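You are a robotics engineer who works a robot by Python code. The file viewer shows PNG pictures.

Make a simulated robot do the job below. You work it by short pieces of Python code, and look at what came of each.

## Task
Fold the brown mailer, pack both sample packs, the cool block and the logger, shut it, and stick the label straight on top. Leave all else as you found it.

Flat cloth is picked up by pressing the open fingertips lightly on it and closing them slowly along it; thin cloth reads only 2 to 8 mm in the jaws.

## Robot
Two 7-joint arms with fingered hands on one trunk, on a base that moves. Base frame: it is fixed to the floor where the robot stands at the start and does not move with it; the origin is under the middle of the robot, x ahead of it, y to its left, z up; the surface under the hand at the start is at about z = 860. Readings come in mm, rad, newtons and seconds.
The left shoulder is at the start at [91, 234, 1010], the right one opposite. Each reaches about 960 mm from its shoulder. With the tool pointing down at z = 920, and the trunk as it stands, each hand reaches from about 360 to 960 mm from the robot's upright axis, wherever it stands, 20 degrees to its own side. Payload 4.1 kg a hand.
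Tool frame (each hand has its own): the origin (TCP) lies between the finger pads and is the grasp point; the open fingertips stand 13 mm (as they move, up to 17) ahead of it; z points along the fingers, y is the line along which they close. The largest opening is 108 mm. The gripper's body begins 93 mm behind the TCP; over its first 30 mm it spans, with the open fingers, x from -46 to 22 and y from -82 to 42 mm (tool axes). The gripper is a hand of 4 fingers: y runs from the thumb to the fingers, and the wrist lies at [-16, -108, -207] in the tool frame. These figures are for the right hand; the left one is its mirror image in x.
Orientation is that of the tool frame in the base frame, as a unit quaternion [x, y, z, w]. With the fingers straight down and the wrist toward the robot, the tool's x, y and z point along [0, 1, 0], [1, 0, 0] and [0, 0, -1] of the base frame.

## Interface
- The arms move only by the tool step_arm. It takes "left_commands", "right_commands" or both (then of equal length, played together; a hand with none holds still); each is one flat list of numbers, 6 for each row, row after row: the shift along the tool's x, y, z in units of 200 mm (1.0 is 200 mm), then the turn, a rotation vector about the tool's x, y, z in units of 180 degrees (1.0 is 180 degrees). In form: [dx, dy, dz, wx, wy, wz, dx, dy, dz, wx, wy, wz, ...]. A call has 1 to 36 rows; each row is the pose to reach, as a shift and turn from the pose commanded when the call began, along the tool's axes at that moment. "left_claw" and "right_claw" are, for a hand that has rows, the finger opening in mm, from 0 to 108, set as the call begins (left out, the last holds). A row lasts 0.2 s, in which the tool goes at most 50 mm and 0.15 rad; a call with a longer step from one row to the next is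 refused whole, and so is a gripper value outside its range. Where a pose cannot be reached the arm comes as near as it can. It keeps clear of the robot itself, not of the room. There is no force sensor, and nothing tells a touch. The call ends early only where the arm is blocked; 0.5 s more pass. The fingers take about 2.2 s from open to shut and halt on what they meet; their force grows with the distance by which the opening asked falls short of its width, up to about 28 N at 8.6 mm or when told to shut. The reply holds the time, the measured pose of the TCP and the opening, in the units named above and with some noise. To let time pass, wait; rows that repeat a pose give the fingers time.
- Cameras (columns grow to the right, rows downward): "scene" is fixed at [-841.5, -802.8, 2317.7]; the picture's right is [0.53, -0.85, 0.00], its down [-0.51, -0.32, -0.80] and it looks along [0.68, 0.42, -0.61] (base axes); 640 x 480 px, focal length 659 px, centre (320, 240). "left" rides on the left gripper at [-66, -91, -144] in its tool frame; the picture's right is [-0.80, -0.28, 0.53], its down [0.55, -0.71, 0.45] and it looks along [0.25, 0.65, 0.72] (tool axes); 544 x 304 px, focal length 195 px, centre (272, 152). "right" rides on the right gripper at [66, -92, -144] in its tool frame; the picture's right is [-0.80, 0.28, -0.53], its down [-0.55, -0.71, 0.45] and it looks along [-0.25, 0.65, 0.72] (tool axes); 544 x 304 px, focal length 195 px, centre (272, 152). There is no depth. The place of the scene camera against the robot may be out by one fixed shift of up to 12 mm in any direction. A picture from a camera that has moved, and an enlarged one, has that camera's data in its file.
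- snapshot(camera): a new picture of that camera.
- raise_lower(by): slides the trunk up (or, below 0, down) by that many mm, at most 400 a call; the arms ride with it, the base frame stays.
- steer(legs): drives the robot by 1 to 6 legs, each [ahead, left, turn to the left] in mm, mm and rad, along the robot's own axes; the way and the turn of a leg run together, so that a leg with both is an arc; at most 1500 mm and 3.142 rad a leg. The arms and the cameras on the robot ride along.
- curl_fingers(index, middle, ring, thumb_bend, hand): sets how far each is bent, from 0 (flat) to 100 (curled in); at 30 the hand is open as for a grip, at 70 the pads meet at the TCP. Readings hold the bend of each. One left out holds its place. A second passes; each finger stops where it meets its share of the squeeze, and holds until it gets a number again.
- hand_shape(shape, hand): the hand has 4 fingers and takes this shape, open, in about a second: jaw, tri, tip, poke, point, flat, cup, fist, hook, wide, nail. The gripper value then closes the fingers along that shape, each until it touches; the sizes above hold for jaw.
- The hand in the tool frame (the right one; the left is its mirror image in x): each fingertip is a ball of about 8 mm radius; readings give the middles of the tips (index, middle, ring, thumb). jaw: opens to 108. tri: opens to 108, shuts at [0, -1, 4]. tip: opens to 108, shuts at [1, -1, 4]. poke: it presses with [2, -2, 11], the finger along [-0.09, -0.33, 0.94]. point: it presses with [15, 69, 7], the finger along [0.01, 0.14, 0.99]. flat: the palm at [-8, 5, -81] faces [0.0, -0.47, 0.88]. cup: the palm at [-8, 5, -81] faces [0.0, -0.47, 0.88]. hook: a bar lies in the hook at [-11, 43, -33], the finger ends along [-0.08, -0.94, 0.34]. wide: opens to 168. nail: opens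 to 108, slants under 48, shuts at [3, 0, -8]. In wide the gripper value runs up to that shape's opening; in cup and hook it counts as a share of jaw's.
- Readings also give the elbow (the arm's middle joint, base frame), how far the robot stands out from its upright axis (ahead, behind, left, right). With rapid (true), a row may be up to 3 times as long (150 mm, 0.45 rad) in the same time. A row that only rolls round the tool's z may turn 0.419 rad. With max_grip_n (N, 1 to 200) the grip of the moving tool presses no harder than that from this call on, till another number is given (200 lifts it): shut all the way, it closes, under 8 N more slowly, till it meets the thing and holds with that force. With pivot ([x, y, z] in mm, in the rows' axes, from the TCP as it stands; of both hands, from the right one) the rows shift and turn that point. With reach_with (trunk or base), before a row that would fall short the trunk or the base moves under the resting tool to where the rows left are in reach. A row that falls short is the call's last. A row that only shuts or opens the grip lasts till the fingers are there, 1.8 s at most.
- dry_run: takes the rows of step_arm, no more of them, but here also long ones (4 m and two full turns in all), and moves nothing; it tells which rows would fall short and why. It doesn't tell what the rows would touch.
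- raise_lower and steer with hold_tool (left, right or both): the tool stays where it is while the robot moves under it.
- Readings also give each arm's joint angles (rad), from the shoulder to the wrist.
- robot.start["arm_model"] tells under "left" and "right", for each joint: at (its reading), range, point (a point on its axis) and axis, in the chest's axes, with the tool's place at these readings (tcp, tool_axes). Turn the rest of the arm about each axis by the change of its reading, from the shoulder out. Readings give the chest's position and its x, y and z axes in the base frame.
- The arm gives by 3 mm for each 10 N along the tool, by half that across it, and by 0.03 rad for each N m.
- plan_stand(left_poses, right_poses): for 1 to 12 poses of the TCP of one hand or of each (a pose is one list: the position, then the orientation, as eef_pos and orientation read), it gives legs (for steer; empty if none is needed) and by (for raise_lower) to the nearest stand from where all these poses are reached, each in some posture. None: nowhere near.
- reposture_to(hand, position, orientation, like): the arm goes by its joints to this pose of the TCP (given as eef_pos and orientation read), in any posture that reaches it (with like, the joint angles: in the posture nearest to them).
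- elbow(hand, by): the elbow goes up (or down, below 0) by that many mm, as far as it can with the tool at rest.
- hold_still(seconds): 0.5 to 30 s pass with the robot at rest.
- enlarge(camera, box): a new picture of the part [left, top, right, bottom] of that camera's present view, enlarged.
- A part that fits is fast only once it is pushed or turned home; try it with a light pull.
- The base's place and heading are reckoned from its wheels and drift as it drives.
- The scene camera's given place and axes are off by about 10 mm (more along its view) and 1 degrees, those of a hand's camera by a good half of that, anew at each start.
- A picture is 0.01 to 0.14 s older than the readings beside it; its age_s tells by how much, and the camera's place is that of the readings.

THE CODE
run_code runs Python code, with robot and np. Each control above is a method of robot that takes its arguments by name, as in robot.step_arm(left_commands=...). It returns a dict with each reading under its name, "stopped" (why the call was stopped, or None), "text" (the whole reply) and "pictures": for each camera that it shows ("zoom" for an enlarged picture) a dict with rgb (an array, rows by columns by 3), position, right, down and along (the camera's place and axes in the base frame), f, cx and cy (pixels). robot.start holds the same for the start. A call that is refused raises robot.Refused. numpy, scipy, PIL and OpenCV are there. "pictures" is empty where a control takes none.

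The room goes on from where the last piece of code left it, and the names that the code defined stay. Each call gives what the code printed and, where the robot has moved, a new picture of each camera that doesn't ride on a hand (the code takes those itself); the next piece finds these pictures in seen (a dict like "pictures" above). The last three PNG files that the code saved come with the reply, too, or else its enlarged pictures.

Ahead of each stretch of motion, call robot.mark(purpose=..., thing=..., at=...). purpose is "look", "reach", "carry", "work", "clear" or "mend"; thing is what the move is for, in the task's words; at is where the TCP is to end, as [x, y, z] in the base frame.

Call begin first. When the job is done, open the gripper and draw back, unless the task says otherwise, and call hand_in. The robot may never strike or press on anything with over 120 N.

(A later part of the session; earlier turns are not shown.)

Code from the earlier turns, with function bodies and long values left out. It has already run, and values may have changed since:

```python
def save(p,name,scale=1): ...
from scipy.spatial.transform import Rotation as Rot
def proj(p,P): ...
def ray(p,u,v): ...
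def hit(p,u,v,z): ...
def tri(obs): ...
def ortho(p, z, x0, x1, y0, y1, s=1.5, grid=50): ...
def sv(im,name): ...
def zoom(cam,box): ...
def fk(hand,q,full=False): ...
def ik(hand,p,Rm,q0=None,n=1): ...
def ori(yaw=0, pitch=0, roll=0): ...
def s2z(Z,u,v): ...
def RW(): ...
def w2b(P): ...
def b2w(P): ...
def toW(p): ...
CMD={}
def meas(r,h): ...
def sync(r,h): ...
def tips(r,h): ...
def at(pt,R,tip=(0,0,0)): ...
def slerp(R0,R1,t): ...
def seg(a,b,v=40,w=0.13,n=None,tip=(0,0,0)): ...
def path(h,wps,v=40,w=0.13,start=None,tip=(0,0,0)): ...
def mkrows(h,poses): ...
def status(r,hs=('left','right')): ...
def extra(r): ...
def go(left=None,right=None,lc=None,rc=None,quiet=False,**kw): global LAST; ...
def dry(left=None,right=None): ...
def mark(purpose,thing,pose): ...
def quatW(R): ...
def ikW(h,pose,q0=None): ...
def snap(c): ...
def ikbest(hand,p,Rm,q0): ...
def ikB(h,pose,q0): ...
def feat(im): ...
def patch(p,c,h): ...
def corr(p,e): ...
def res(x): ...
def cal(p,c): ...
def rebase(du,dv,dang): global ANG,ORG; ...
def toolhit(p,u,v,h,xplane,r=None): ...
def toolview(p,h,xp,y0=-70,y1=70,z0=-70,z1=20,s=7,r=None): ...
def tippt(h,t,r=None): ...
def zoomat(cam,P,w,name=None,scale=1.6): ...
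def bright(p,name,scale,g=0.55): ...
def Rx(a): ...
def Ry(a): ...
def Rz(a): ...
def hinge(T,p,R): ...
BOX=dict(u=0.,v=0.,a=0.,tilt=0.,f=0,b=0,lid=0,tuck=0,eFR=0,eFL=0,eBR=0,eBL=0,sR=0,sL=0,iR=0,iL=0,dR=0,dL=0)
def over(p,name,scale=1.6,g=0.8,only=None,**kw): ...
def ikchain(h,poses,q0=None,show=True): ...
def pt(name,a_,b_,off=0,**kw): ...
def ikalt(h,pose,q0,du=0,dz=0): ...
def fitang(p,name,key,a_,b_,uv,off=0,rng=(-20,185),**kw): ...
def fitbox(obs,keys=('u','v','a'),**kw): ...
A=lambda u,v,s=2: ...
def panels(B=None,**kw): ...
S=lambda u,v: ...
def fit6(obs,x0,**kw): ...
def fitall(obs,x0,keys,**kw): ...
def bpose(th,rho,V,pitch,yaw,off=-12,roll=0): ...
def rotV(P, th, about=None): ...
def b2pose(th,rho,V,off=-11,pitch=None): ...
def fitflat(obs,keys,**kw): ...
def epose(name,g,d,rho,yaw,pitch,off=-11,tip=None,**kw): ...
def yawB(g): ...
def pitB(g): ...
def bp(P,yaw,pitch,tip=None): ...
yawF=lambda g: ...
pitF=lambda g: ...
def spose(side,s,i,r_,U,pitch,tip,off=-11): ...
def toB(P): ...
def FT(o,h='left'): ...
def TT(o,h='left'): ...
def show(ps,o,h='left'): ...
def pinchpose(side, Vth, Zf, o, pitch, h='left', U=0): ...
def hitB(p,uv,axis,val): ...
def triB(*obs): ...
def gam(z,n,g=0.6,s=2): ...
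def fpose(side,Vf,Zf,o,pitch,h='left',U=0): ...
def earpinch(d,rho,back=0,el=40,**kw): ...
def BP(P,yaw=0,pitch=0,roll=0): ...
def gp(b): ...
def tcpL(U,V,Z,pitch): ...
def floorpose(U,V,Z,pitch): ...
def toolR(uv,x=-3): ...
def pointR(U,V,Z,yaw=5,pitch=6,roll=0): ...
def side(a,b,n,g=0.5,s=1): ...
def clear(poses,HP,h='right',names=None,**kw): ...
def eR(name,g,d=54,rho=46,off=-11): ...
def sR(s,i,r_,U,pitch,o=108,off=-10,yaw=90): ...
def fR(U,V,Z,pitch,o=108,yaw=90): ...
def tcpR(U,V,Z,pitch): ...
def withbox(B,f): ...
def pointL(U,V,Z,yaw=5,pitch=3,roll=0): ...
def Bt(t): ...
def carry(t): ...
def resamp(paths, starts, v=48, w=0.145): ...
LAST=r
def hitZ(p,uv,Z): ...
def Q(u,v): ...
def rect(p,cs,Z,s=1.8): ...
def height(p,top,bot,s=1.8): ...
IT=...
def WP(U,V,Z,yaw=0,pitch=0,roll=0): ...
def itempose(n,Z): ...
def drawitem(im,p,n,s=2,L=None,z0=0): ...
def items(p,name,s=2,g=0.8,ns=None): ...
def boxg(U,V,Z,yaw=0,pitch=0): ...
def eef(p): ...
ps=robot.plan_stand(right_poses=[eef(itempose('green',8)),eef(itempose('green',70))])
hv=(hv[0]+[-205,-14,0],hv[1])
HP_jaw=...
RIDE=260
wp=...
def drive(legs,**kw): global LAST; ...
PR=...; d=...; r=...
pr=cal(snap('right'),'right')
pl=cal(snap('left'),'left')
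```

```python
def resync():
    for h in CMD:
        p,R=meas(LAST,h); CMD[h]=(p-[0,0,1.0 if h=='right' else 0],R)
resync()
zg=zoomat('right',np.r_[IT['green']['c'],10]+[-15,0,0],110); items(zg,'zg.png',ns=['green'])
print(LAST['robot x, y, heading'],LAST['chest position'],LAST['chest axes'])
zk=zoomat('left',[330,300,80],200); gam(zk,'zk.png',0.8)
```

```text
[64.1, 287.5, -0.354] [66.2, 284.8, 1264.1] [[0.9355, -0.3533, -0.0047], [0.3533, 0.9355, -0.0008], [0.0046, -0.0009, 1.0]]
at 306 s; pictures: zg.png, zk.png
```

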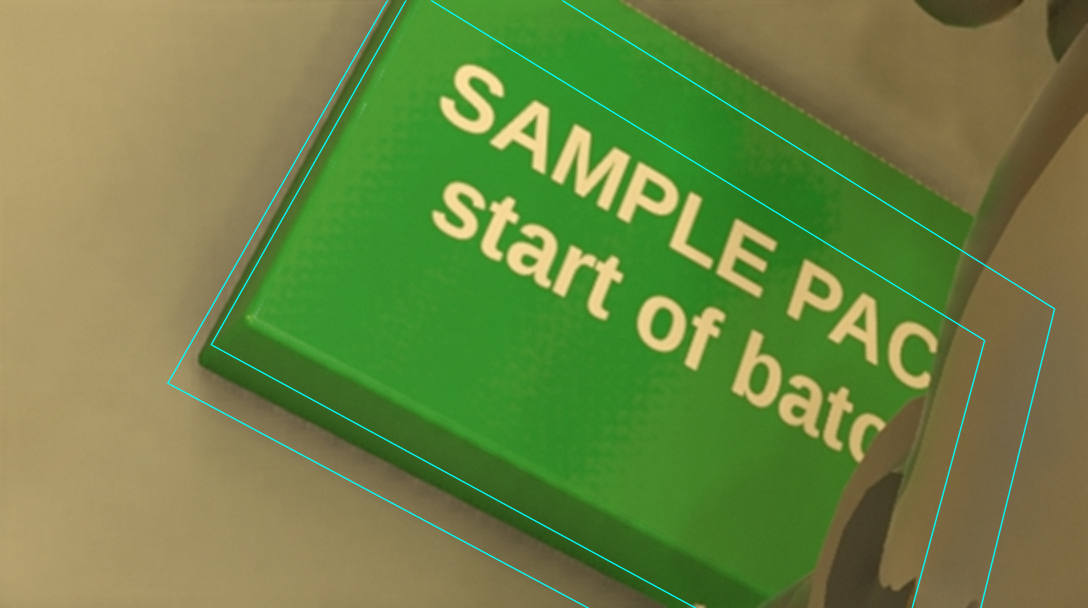

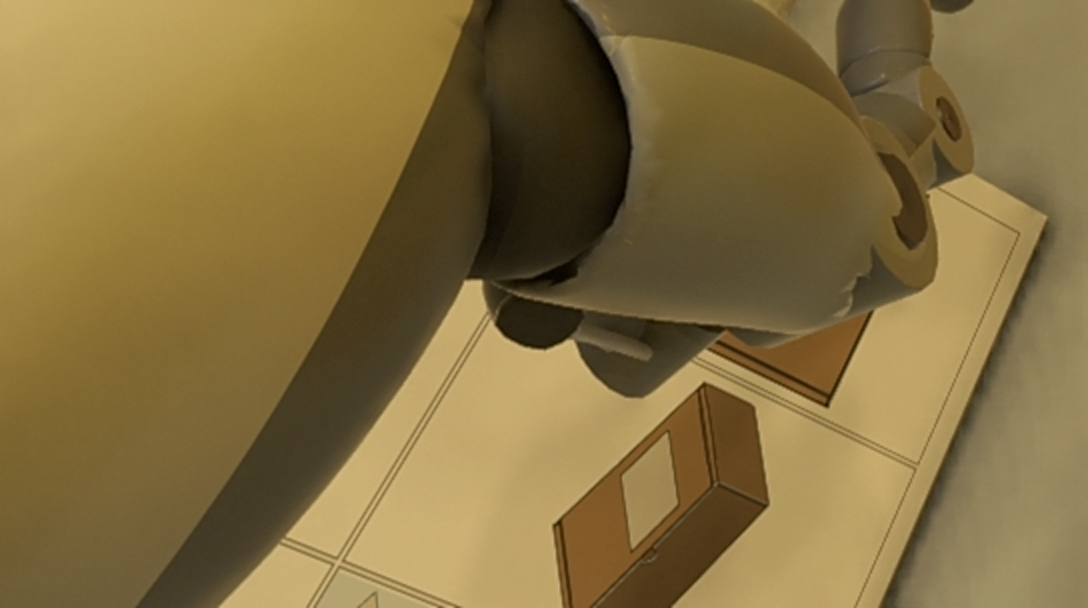

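```python
c1=hitZ(zg,A(250,318),15.3); c2=hitZ(zg,A(700,567),15.3); c3=hitZ(zg,A(972,213),15.3); c4=hitZ(zg,A(622,2),15.3)
e=(c2-c1)[:2]; e/=np.linalg.norm(e); n=np.array([-e[1],e[0]]); print(c1,np.degrees(np.arctan2(e[1],e[0])),(c3-c1)[:2]@n,(c4-c1)[:2]@n, np.degrees(np.arctan2(*(c3-c4)[1::-1])))
cen=c1[:2]+e*45.3+n*27.3; print(cen,cen-IT['green']['c'])
OFF=cen-IT['green']['c']; IT['green']['c']=cen; IT['green']['yaw']=90+(np.degrees(np.arctan2(e[1],e[0]))+np.degrees(np.arctan2(*(c3-c4)[1::-1])))/2
G=itempose('green',8.0)
PR=[itempose('green',Z) for Z in (42,27,15,8.0)]
d=dry(right=PR)
if 'every row' in d['text'] and np.linalg.norm(OFF)<12:
    mark('reach','green sample pack',G)
    r=go(right=PR)
    r=go(right=[G],rc=0,max_grip_n=12)
pr=cal(snap('right'),'right'); items(pr,'r.png')
```

```text
[ 288.47057274 -211.82321615   15.3       ] -19.51375597318659 57.02289668815284 55.57369507183989 -17.964511108013923
[ 340.28770601 -201.22299448] [2.88770601 2.97700552]
dry: every row is in reach
right fingertips at the last pose, as now bent (base frame): [[737.0, -130.0, 870.0], [751.0, -142.0, 870.0], [765.0, -152.0, 873.0], [691.0, -209.0, 871.0]]
>> right joints allow a turn about the tool's z of: [2.967, -0.175]
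t 307.5 stopped None
right pos [ 334.1 -198.4   14.3] err [-1.5  1.2  2.3] rot [ 0.1 -0.1 -0.2] open 75.9 q [ 1.39  0.65 -2.21  0.76  0.09  0.81  1.41]
   tips tool [[9.5, 45.9, 4.0], [-10.3, 45.4, 4.3], [-27.1, 46.4, 1.6], [-5.1, -45.1, 3.0]] 
   tips W [[340.0, -151.9, 10.4], [358.5, -158.8, 10.1], [374.8, -163.3, 12.9], [324.2, -242.7, 11.2]]
>> right joints allow a turn about the tool's z of: [2.967, -0.175]
t 309.0 stopped None
right pos [ 334.1 -199.    12.8] err [-1.5  0.6  0.8] rot [ 0.  -0.1 -0.1] open 51.5 q [ 1.39  0.65 -2.21  0.75  0.09  0.81  1.41]
   tips tool [[7.8, 32.1, 4.4], [-9.7, 32.1, 3.2], [-27.6, 31.9, 0.8], [-2.9, -35.8, 2.3]] 
   tips W [[337.1, -166.1, 8.4], [353.6, -171.8, 9.6], [370.5, -177.8, 12.1], [325.3, -233.9, 10.5]]
at 309 s; pictures: scene, r.png
```

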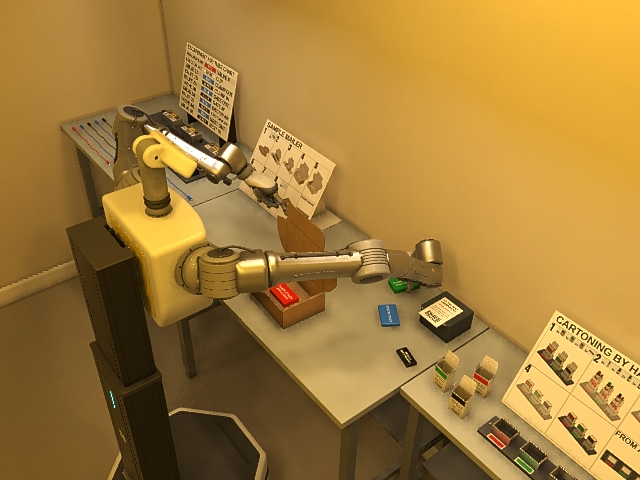

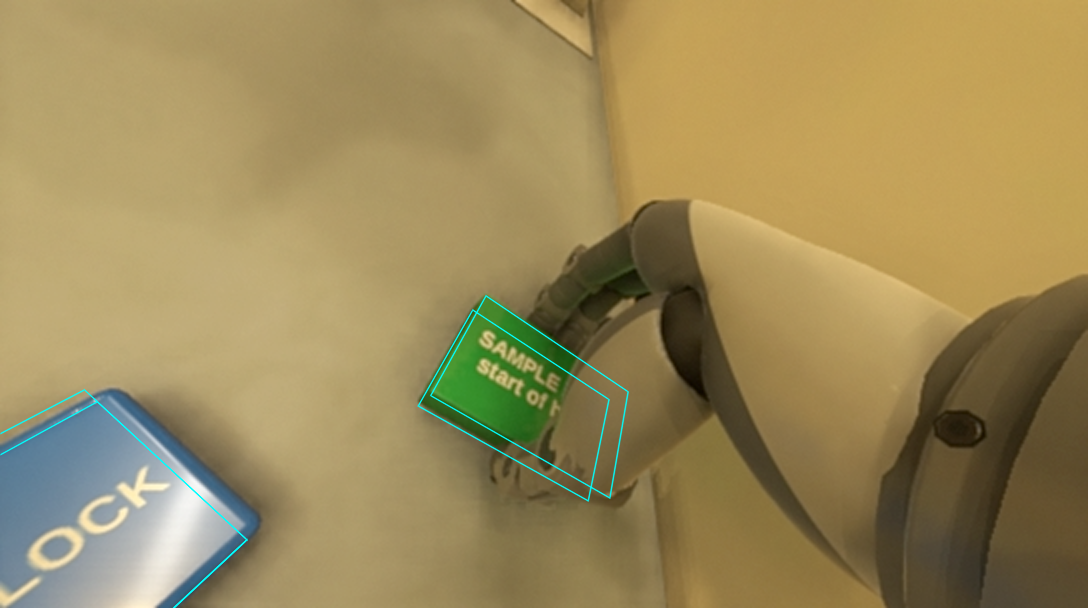

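```python
G=CMD['right']
PR=path('right',[(G[0]+[0,0,12],G[1],12),(G[0]+[-6,-8,48],G[1]),WP(300,-262,96,63),WP(262,-292,104,57)],v=44)
d=dry(right=PR)
if 'every row' in d['text']:
    mark('carry','green sample pack',boxg(0,0,26))
    r=go(right=PR,quiet=True)
    r=drive([[-200,0,0]]); resync()
    pr=cal(snap('right'),'right'); over(pr,'r.png',2,g=0.7,lid=-1)
    pl=cal(snap('left'),'left'); over(pl,'l.png',2,g=0.6,lid=-1)
    S0=snap('scene'); zs=zoomat('scene',pt('base',0,0,60),150); over(zs,'o1.png',1.6,lid=-1)
```

```text
dry: every row is in reach
right fingertips at the last pose, as now bent (base frame): [[635.0, -207.0, 961.0], [646.0, -221.0, 961.0], [656.0, -235.0, 964.0], [587.0, -257.0, 962.0]]
>> right joints allow a turn about the tool's z of: [3.84, -1.396]
base [-126.2, 359.0, -0.36] [-635.9   17.6    0. ]
t 313.1 stopped None
left pos [-87.6 266.8 139.1] err [-0.4  4.7  0.8] rot [-0.3 -0.   0.5] open 0.1 q [ 0.93  1.5  -1.26  2.32  0.97 -0.56  0.56]
   tips tool [[-15.4, 67.9, -0.7], [11.0, -7.6, -61.7], [26.7, -9.5, -67.6], [-10.6, 34.1, -29.5]] 
   tips W [[-50.6, 208.3, 146.3], [-89.0, 284.4, 199.7], [-79.6, 297.3, 205.3], [-72.8, 237.5, 171.8]]
right pos [  61.1 -284.7  104.1] err [4.2 8.3 0.1] rot [-0.2 -0.3  0.2] open 49.1 q [ 1.6   1.1  -2.24  1.39 -0.07  0.49  1.61]
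   tips tool [[8.8, 30.7, 4.0], [-8.9, 31.0, 3.7], [-27.0, 31.5, 0.5], [-2.9, -35.8, 2.3]] 
   tips W [[70.5, -254.2, 100.1], [85.5, -263.6, 100.5], [100.9, -273.1, 103.8], [43.9, -316.3, 101.8]]
at 313 s; pictures: scene, r.png, l.png, o1.png
```

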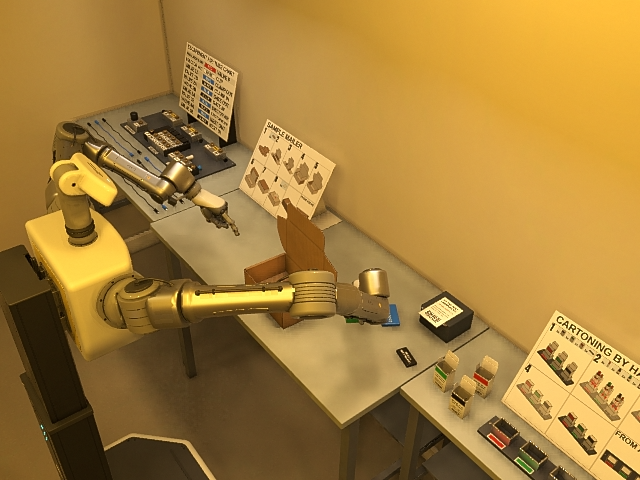

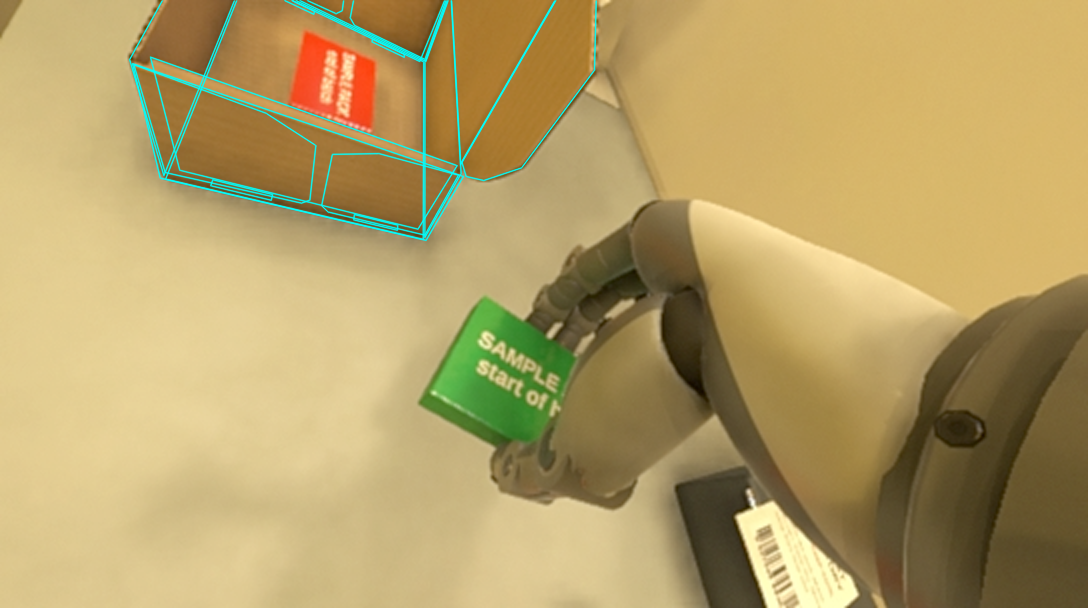

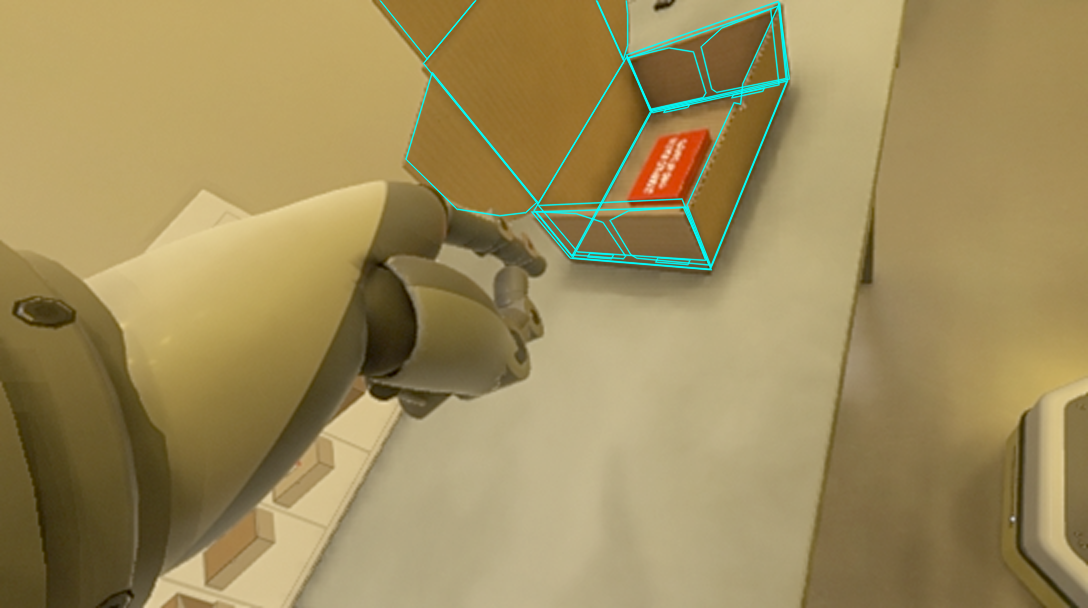

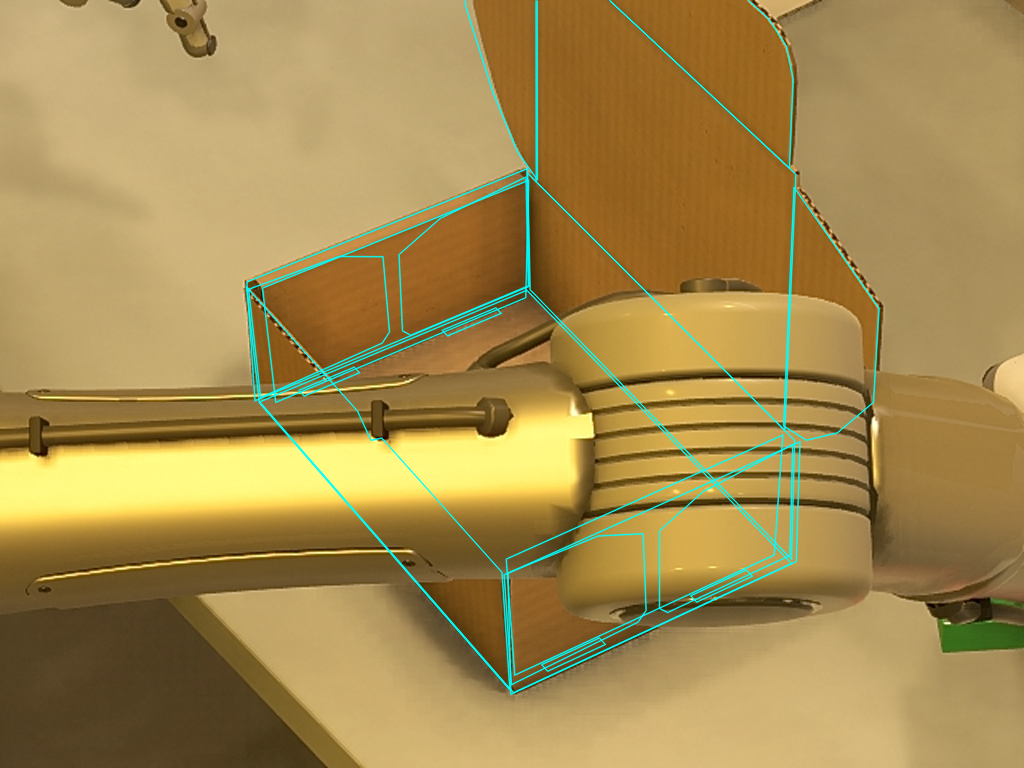

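```python
BOX.update(lid=-1)
wp=[WP(15,-285,108,46),WP(-28,-248,114,31),boxg(-16,-140,116,15),boxg(-13,-45,112,3),boxg(-4,-4,92,0),boxg(1,0,55,0),boxg(1,0,33,0)+(22,),boxg(1,0,25.8,0)+(8,)]
PR=path('right',wp,v=46,w=0.14); print(len(PR),clear(PR,HP_jaw))
d=dry(right=PR)
if 'every row' in d['text']:
    mark('carry','green sample pack',PR[-1])
    r=go(right=PR)
    pr=cal(snap('right'),'right'); IT['green'].update(c=pt('base',0,0)[:2],yaw=BOX['a'],z=17.8); items(pr,'r0.png',ns=['red','green'])
    e=meas(r,'right')[0]-CMD['right'][0]
    if abs(e[2]-1)<2.5:
        wp=[boxg(0,0,52),boxg(-5,-6,86),boxg(-14,-50,104),boxg(-16,-140,106,-6),WP(-25,-245,102,-16),WP(45,-285,84,-26),WP(135,-288,66,-32),itempose('cool',50)]
        PR=[PR[-1]]*2+path('right',wp,v=47,w=0.145); print(len(PR),clear(PR[2:],HP_jaw))
        d=dry(right=PR+[itempose('cool',7.5)])
        if 'every row' in d['text']:
            mark('reach','cool block',PR[-1])
            r=go(right=PR,rc=69,max_grip_n=200)
            pr=cal(snap('right'),'right'); items(pr,'r.png')
            pl=cal(snap('left'),'left'); items(pl,'l.png')
```

```text
15 {'base': (13.8, 14, 0), 'f': (13.1, 14, 11), 'b': (9.4, 14, 6), 'lid': (9.3, 14, 6), 'dR': (15.0, 5, 6), 'table': (16.8, 14, 0)}
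dry: every row is in reach
right fingertips at the last pose, as now bent (base frame): [[483.0, 123.0, 888.0], [476.0, 106.0, 888.0], [469.0, 90.0, 891.0], [417.0, 139.0, 888.0]]
>> right joints allow a turn about the tool's z of: [1.571, -6.283]
t 316.6 stopped None
right pos [-14.3  -5.6  33.5] err [0.1 1.6 3.7] rot [ 0.  -0.3  0.3] open 49.8 q [ 1.64  0.53 -2.12  1.92  0.64 -1.05  2.27]
   tips tool [[8.4, 31.4, 4.1], [-8.9, 31.0, 3.7], [-26.8, 32.0, 0.5], [-2.9, -35.8, 2.3]] 
   tips W [[17.5, 0.9, 29.6], [16.1, -16.4, 30.0], [15.9, -34.3, 33.1], [-50.2, -6.2, 31.0]]
at 317 s; pictures: scene, r0.png
```

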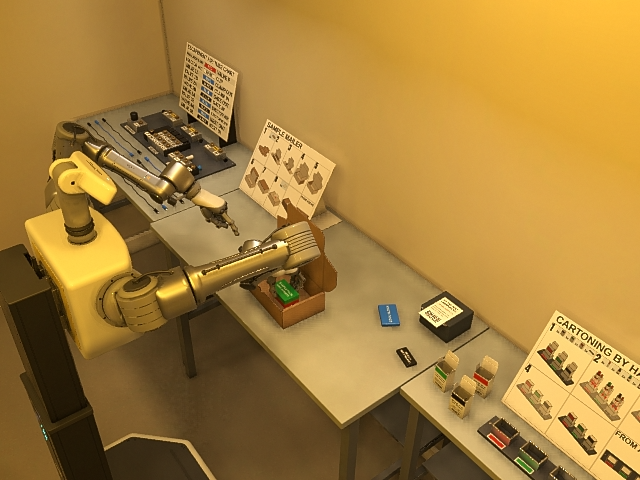

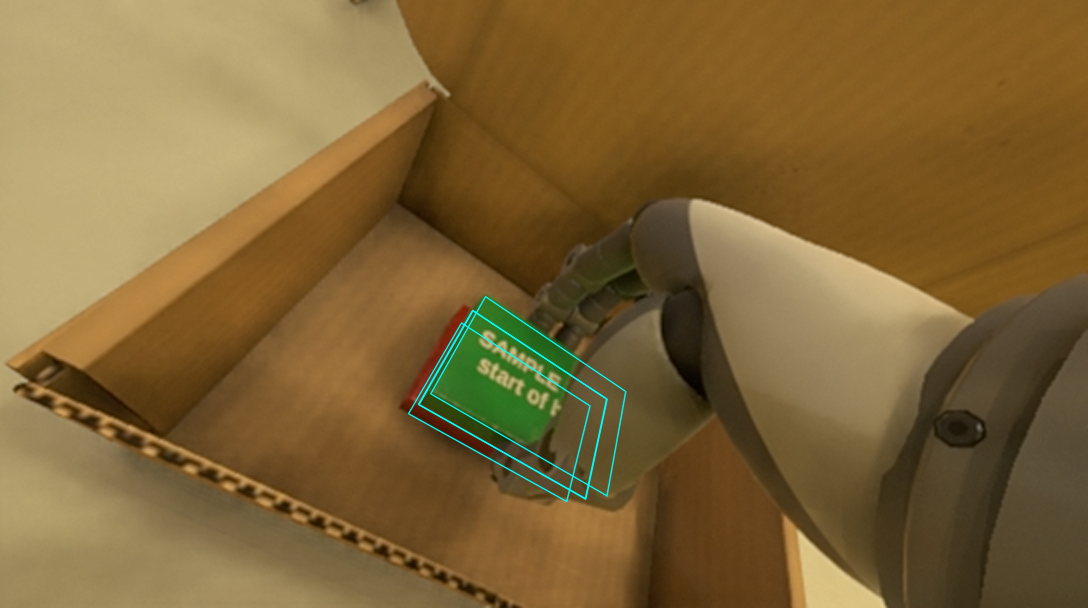

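```python
wp=[boxg(0,0,52),boxg(-5,-6,86),boxg(-14,-50,104),boxg(-16,-140,106,-6),WP(-25,-245,102,-16),WP(45,-290,84,-26),WP(135,-292,66,-32),itempose('cool',50)]
PR=[CMD['right']]*2+path('right',wp,v=47,w=0.145); print(len(PR),clear(PR[2:],HP_jaw))
d=dry(right=PR+[itempose('cool',7.5)])
if 'every row' in d['text']:
    mark('reach','cool block',PR[-1])
    r=go(right=PR,rc=69,max_grip_n=200)
    pr=cal(snap('right'),'right'); items(pr,'r.png')
    pl=cal(snap('left'),'left'); za=zoomat('left',pt('base',0,0,25),80); items(za,'l.png',g=0.6,ns=['red','green'])
```

```text
17 {'f': (16.8, 0, 10), 'b': (15.5, 0, 4), 'lid': (10.6, 0, 5), 'dR': (-0.9, 11, 18), 'sR': (20.3, 5, 0), 'iR': (17.5, 4, 1)}
dry: every row is in reach
right fingertips at the last pose, as now bent (base frame): [[587.0, -219.0, 869.0], [573.0, -229.0, 869.0], [558.0, -240.0, 873.0], [539.0, -171.0, 870.0]]
>> right joints allow a turn about the tool's z of: [0.698, -0.698]
t 321.4 stopped None
right pos [ 199.2 -275.6   55.3] err [-0.8  0.9  1.3] rot [0.  0.3 0.1] open 67.4 q [ 1.54  0.68 -2.1   1.21  1.15 -0.83  1.82]
   tips tool [[9.0, 41.6, 3.7], [-8.6, 42.1, 4.4], [-27.2, 42.8, 1.3], [-4.2, -42.1, 2.8]] 
   tips W [[238.6, -291.6, 51.4], [229.1, -306.4, 50.7], [219.2, -322.2, 53.9], [162.0, -255.3, 52.7]]
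at 322 s; pictures: scene, r.png, l.png
```

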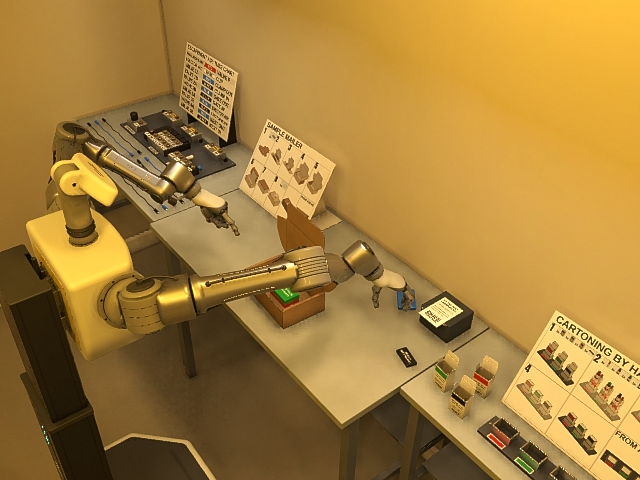

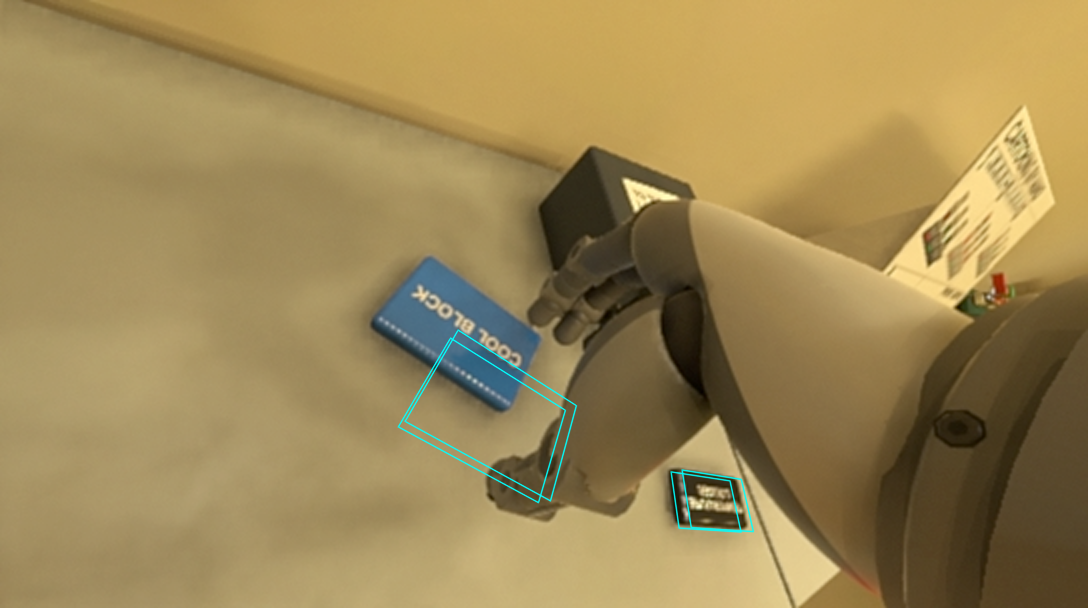

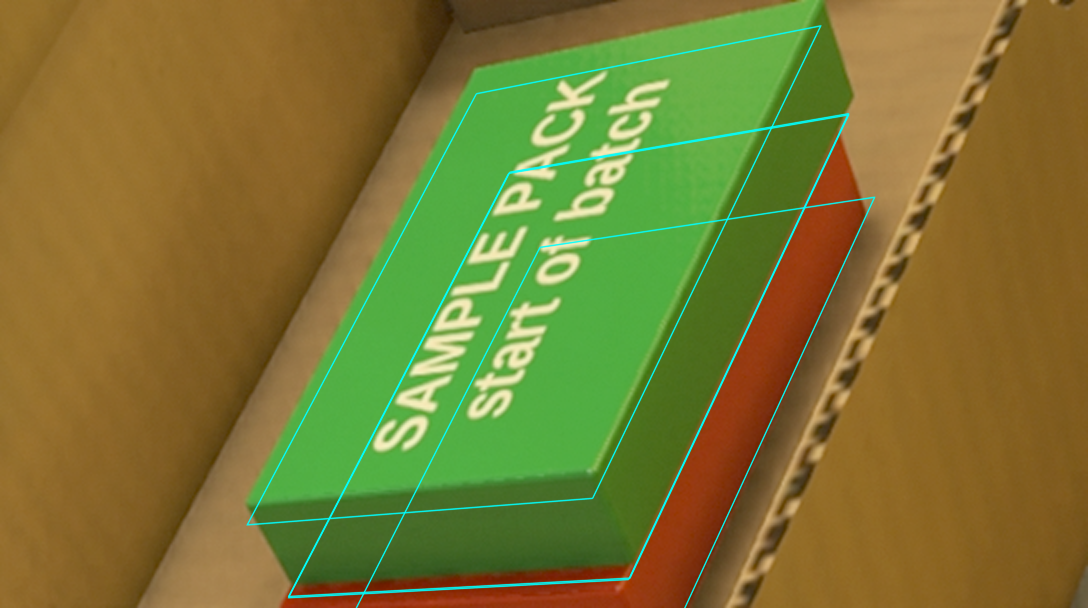

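```python
print(LAST['text'])
X=[hitZ(pr,A(*c),11) for c in((428,255),(541,338),(508,403),(371,320))]; print(np.round(X,1),np.mean(X,0))
z3=zoom('scene',[340,260,480,400]); save(z3,'items.png',1.8)
S0=snap('scene'); zs=zoomat('scene',pt('base',0,-60,90),150); over(zs,'o1.png',1.6)
over(pl,'l.png',2,g=0.6)
```

```text
time: 321.4
left_eef_pos: [475.2, 408.9, 997.6]
left_orientation: [0.974, 0.221, 0.007, 0.045]
left_gripper_width: 0.1
left_shape: point
left_bend: [28.0, 100.0, 100.0, 98.0]
left_fingertips: [[-15.4, 67.9, -0.7], [11.0, -7.6, -61.7], [26.7, -9.5, -67.6], [-10.6, 34.1, -29.5]]
left_joint angles: [0.934, 1.503, -1.262, 2.325, 0.969, -0.56, 0.56]
left_elbow: [294.6, 833.5, 1283.7]
right_eef_pos: [561.2, -198.5, 915.3]
right_orientation: [0.951, 0.309, -0.002, -0.002]
right_gripper_width: 67.4
right_shape: jaw
right_bend: [44.0, 45.0, 44.0, 46.0]
right_fingertips: [[9.0, 41.6, 3.7], [-8.6, 42.1, 4.4], [-27.2, 42.8, 1.3], [-4.2, -42.1, 2.8]]
right_joint angles: [1.543, 0.675, -2.096, 1.21, 1.154, -0.827, 1.819]
right_elbow: [179.5, -131.4, 1295.1]
right joints allow a turn about the tool's z of: [0.698, -0.698]
trunk travel left (down, up): [-770.0, 170.0]
robot x, y, heading: [-126.0, 358.9, -0.36]
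stands out: [901.0, 289.0, 673.0, 433.0]
chest position: [-119.3, 356.0, 1261.1]
chest axes: [[0.9364, -0.3509, -0.0051], [0.3509, 0.9364, -0.0013], [0.0052, -0.0006, 1.0]]
[[ 295.  -248.5   11. ]
 [ 241.9 -318.4   11. ]
 [ 202.  -285.8   11. ]
 [ 250.5 -215.    11. ]] [ 247.34421457 -266.92885935   11.        ]
at 322 s; pictures: items.png, o1.png, l.png
```

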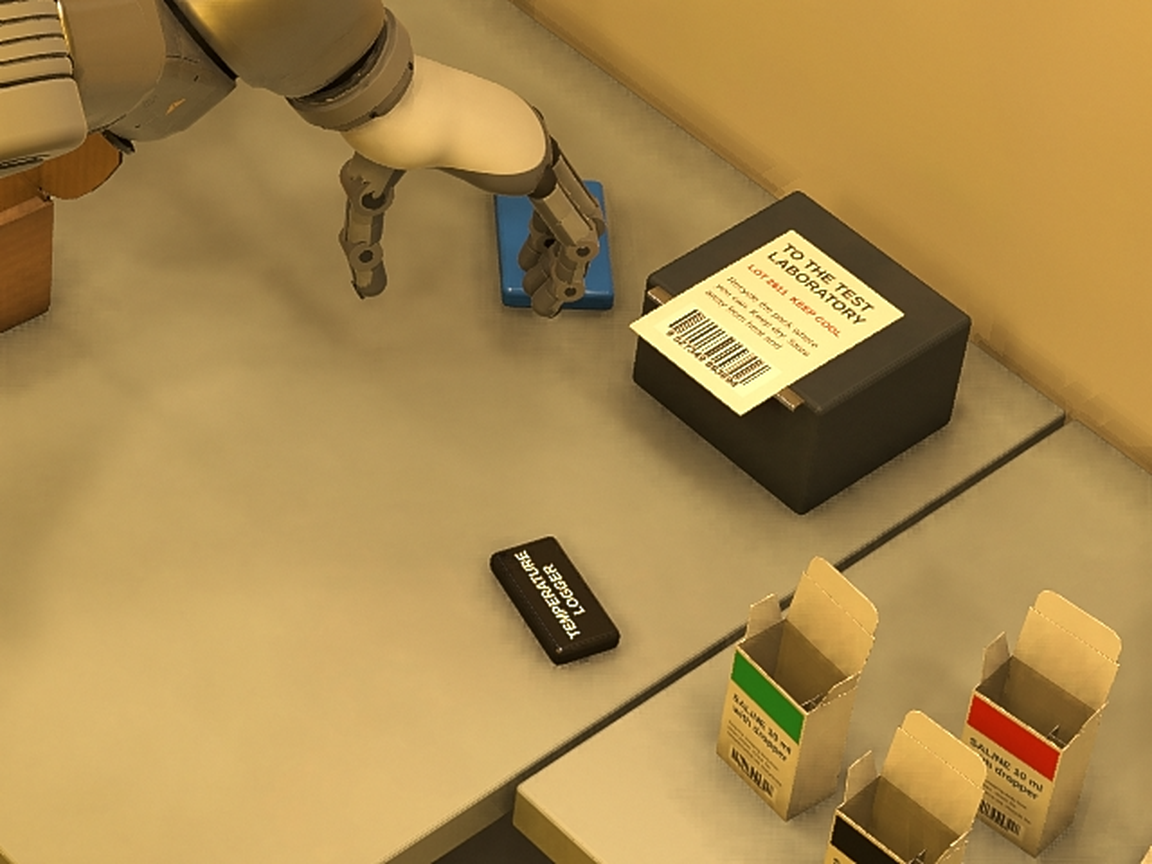

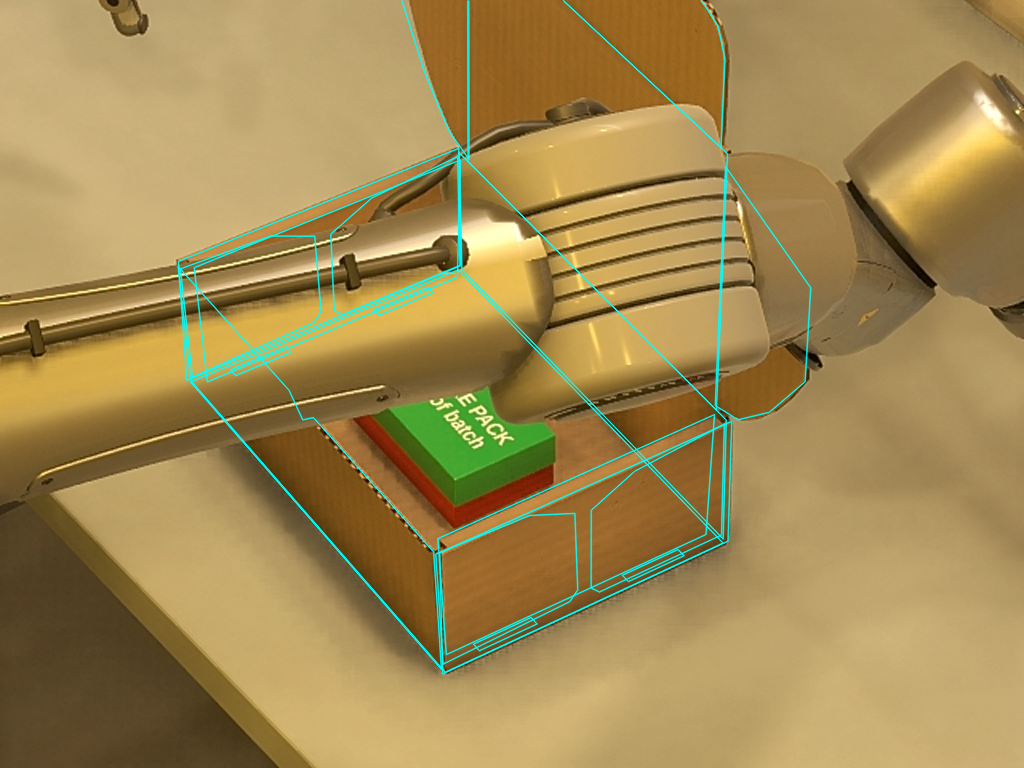

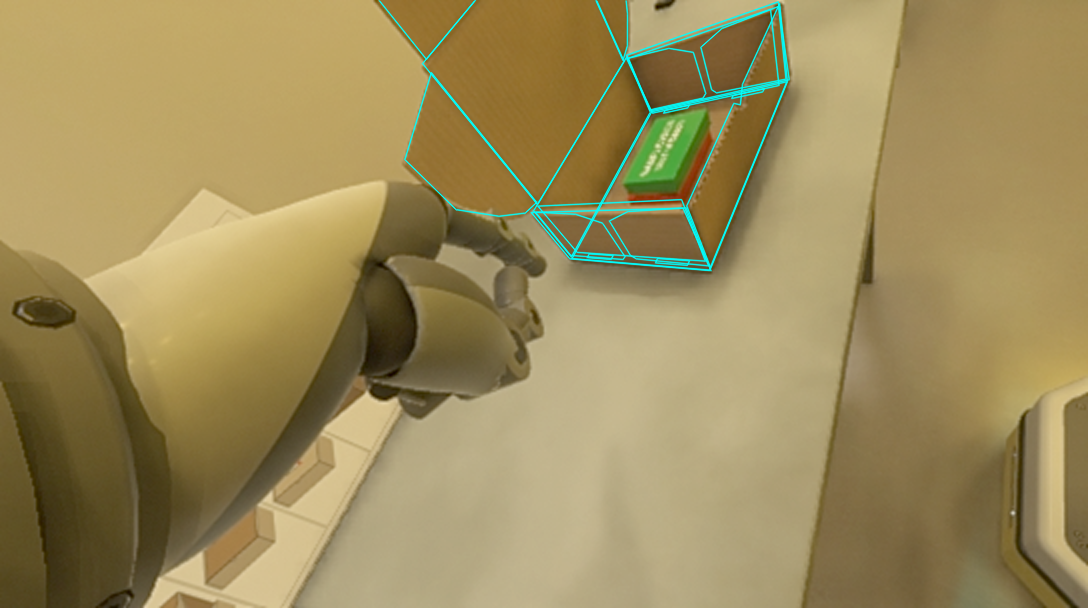

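```python
IT['cool']['c']=np.array([247.3,-267.]); IT['cool']['yaw']=-36
zc=zoomat('right',[247,-267,8],130); items(zc,'zc.png',ns=['cool'])
items(cal(z3,'scene'),'zs.png',s=1.8,ns=['cool','logger'])
```

```text
at 322 s; pictures: zc.png, zs.png
```

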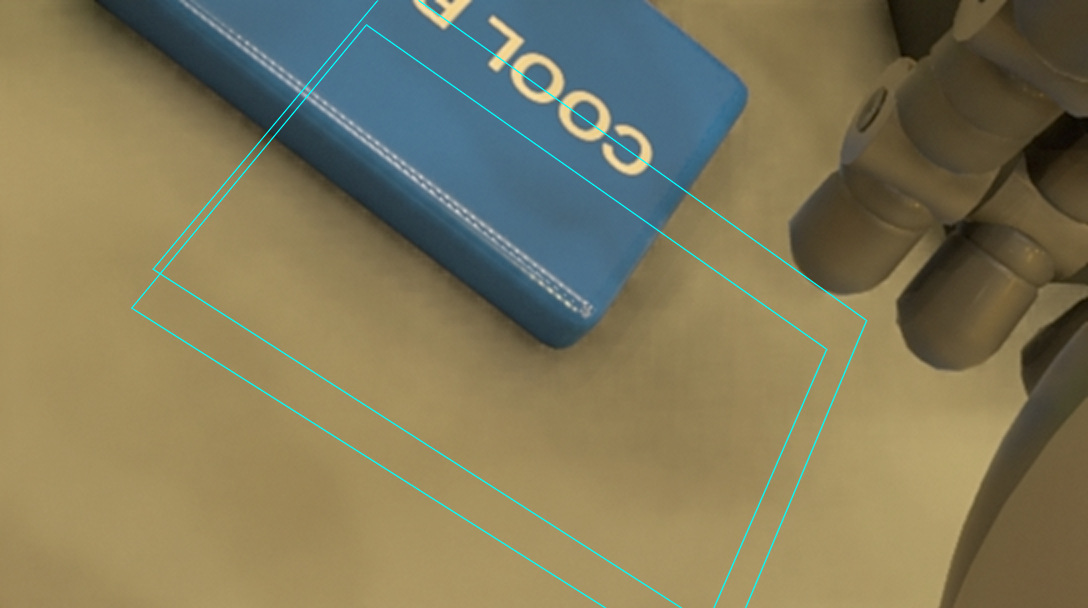

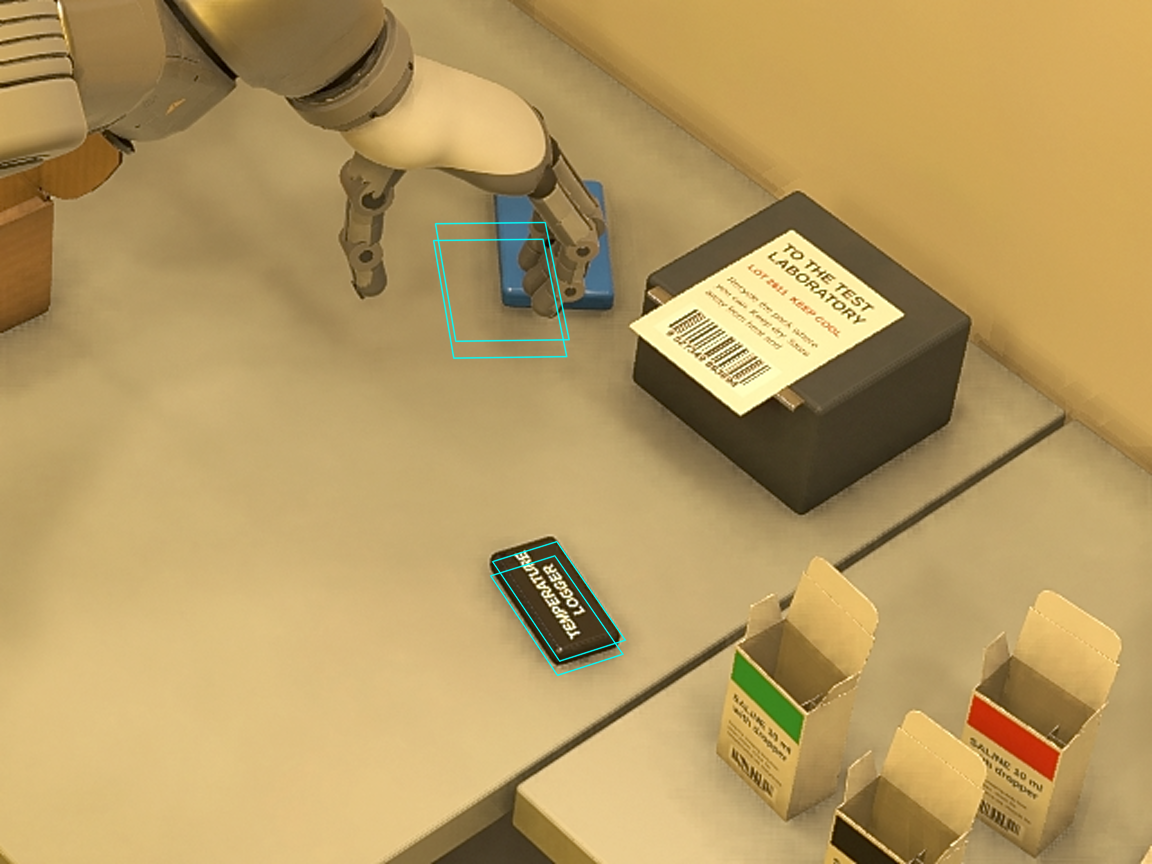

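```python
zc=zoomat('right',[285,-262,8],130); gam(zc,'zc.png',0.8)
z3=zoom('scene',[380,270,440,330]); save(z3,'zs.png',1.6)
pr=cal(snap('right'),'right'); gam(pr,'r.png',0.8)
```

```text
at 322 s; pictures: zc.png, zs.png, r.png
```

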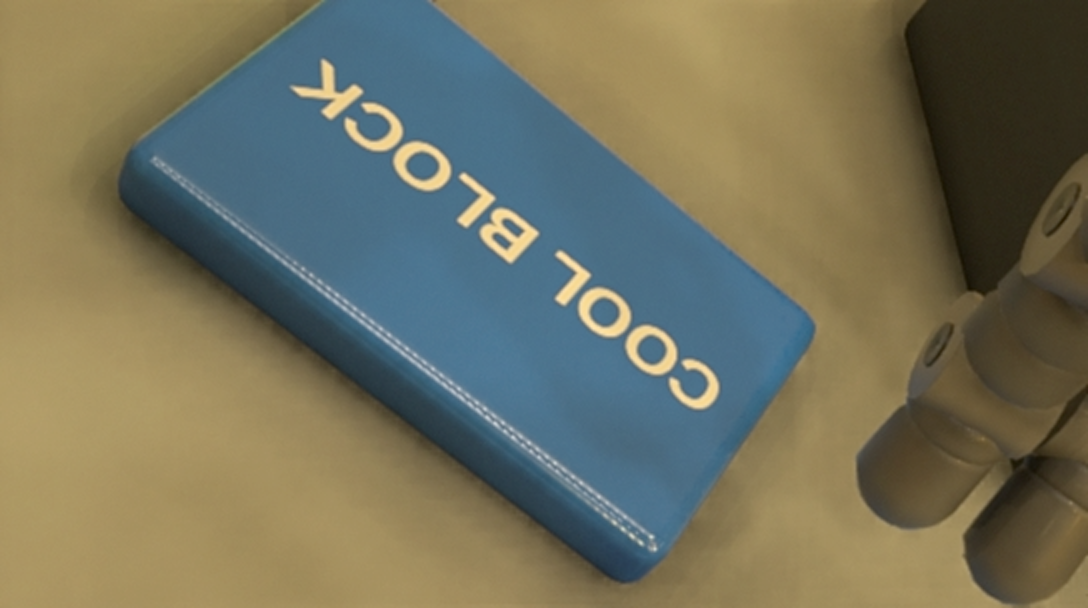

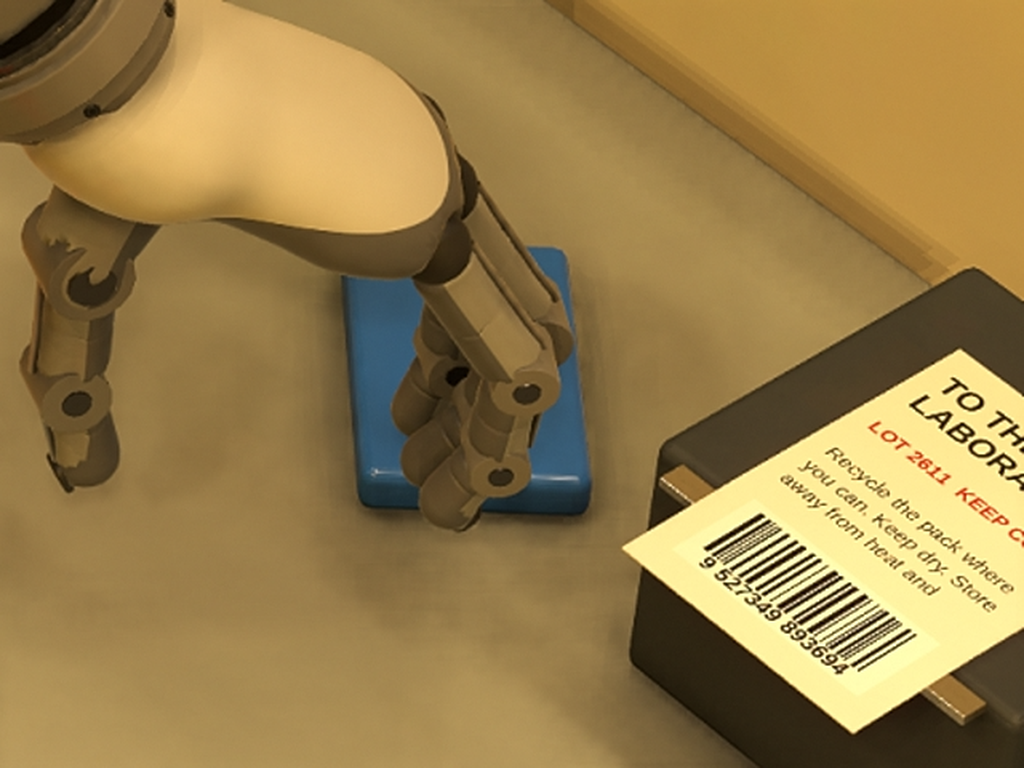

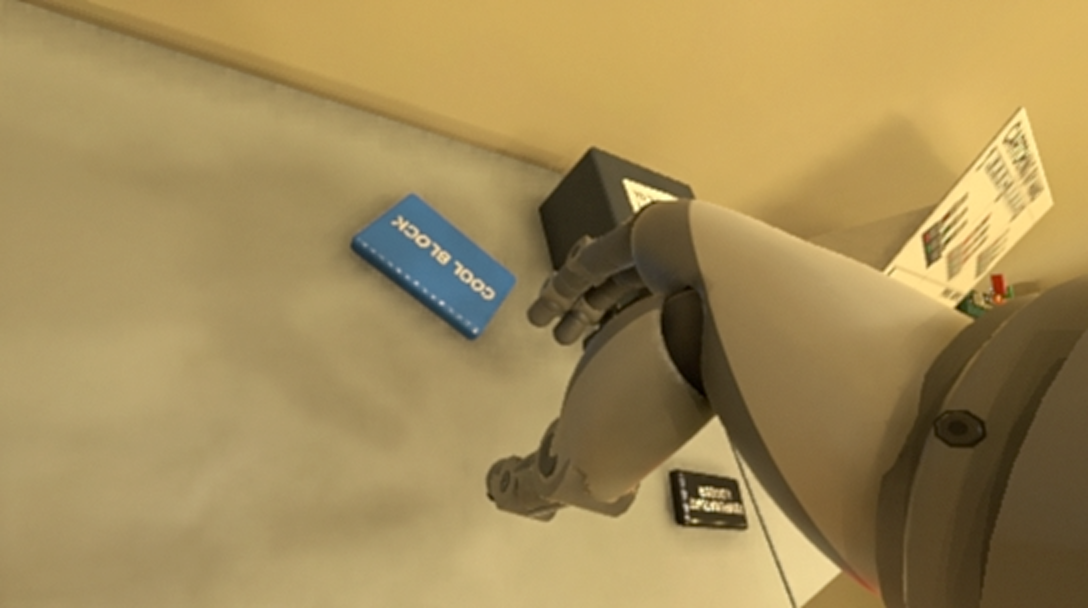

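```python
H=11
a1=hitZ(zc,A(150,158),H); a2=hitZ(zc,A(658,552),H); a3=hitZ(zc,A(814,322),H); a4=hitZ(zc,A(432,0),H)
print(np.round([a1,a2,a3,a4],1)); e=(a2-a1)[:2]; print(np.linalg.norm(e),np.degrees(np.arctan2(e[1],e[0])),np.linalg.norm(a3-a2))
X=[hitZ(pr,A(*c),11) for c in((413,193),(518,275),(477,334),(351,241))]; print(np.round(X,1),np.mean(X,0))
zi3=cal(z3,'scene'); Xs=[hitZ(zi3,np.array(c)/1.6,11) for c in((358,474),(592,478),(568,246))]; print(np.round(Xs,1),(Xs[0]+Xs[2])/2, 'disp corner',hitZ(zi3,np.array((631,662))/1.6,0),hitZ(pr,A(541,209),65))
IT['cool']['c']=np.mean(X,0)[:2]; IT['cool']['yaw']=np.degrees(np.arctan2(e[1],e[0]))+90
print(IT['cool'])
GP=np.array([-9,0,4.])
mark('reach','cool block',itempose('cool',7.5))
r=drive([[70,22,0]]); resync()
pr=cal(snap('right'),'right'); items(pr,'r.png',ns=['cool','logger'])
pl=cal(snap('left'),'left'); over(pl,'l.png',2,g=0.6)
```

```text
[[ 299.4 -207.9   11. ]
 [ 244.9 -272.5   11. ]
 [ 286.2 -306.8   11. ]
 [ 336.7 -248.5   11. ]]
84.60626315815546 -130.17261393184725 53.69821302244763
[[ 341.5 -241.    11. ]
 [ 289.  -308.6   11. ]
 [ 244.3 -271.    11. ]
 [ 297.5 -204.4   11. ]] [ 293.08282577 -256.25019847   11.        ]
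[[ 243.4 -271.9   11. ]
 [ 289.1 -308.1   11. ]
 [ 344.9 -243.    11. ]] [ 294.18160283 -257.43397679   11.        ] disp corner [ 259.90943913 -352.79882318    0.        ] [ 300.79686762 -295.80514073   65.        ]
{'c': array([ 293.08282577, -256.25019847]), 'yaw': np.float64(-40.17261393184725), 'w': 58, 'h': 12}
base [-51.6, 353.7, -0.361] [-563.9   37.7    0. ]
t 323.7 stopped None
left pos [-16.9 288.3 138. ] err [-1.4  1.9 -1.1] rot [ 0.2 -0.   0.2] open 0.1 q [ 0.93  1.5  -1.26  2.33  0.97 -0.56  0.56]
   tips tool [[-15.4, 67.9, -0.7], [11.0, -7.6, -61.7], [26.7, -9.5, -67.6], [-10.6, 34.1, -29.5]] 
   tips W [[20.2, 229.8, 145.1], [-18.3, 305.7, 198.7], [-9.0, 318.6, 204.2], [-2.1, 258.9, 170.6]]
right pos [ 269.2 -253.3   55.6] err [-2.4  3.8  1.6] rot [-0.1 -0.2  0.3] open 67.4 q [ 1.54  0.68 -2.1   1.22  1.14 -0.83  1.83]
   tips tool [[9.0, 41.6, 3.7], [-8.6, 42.1, 4.4], [-27.2, 42.8, 1.3], [-4.2, -42.1, 2.8]] 
   tips W [[308.6, -269.2, 52.1], [299.2, -284.1, 51.4], [289.3, -299.8, 54.5], [232.0, -233.1, 52.6]]
at 324 s; pictures: scene, r.png, l.png
```

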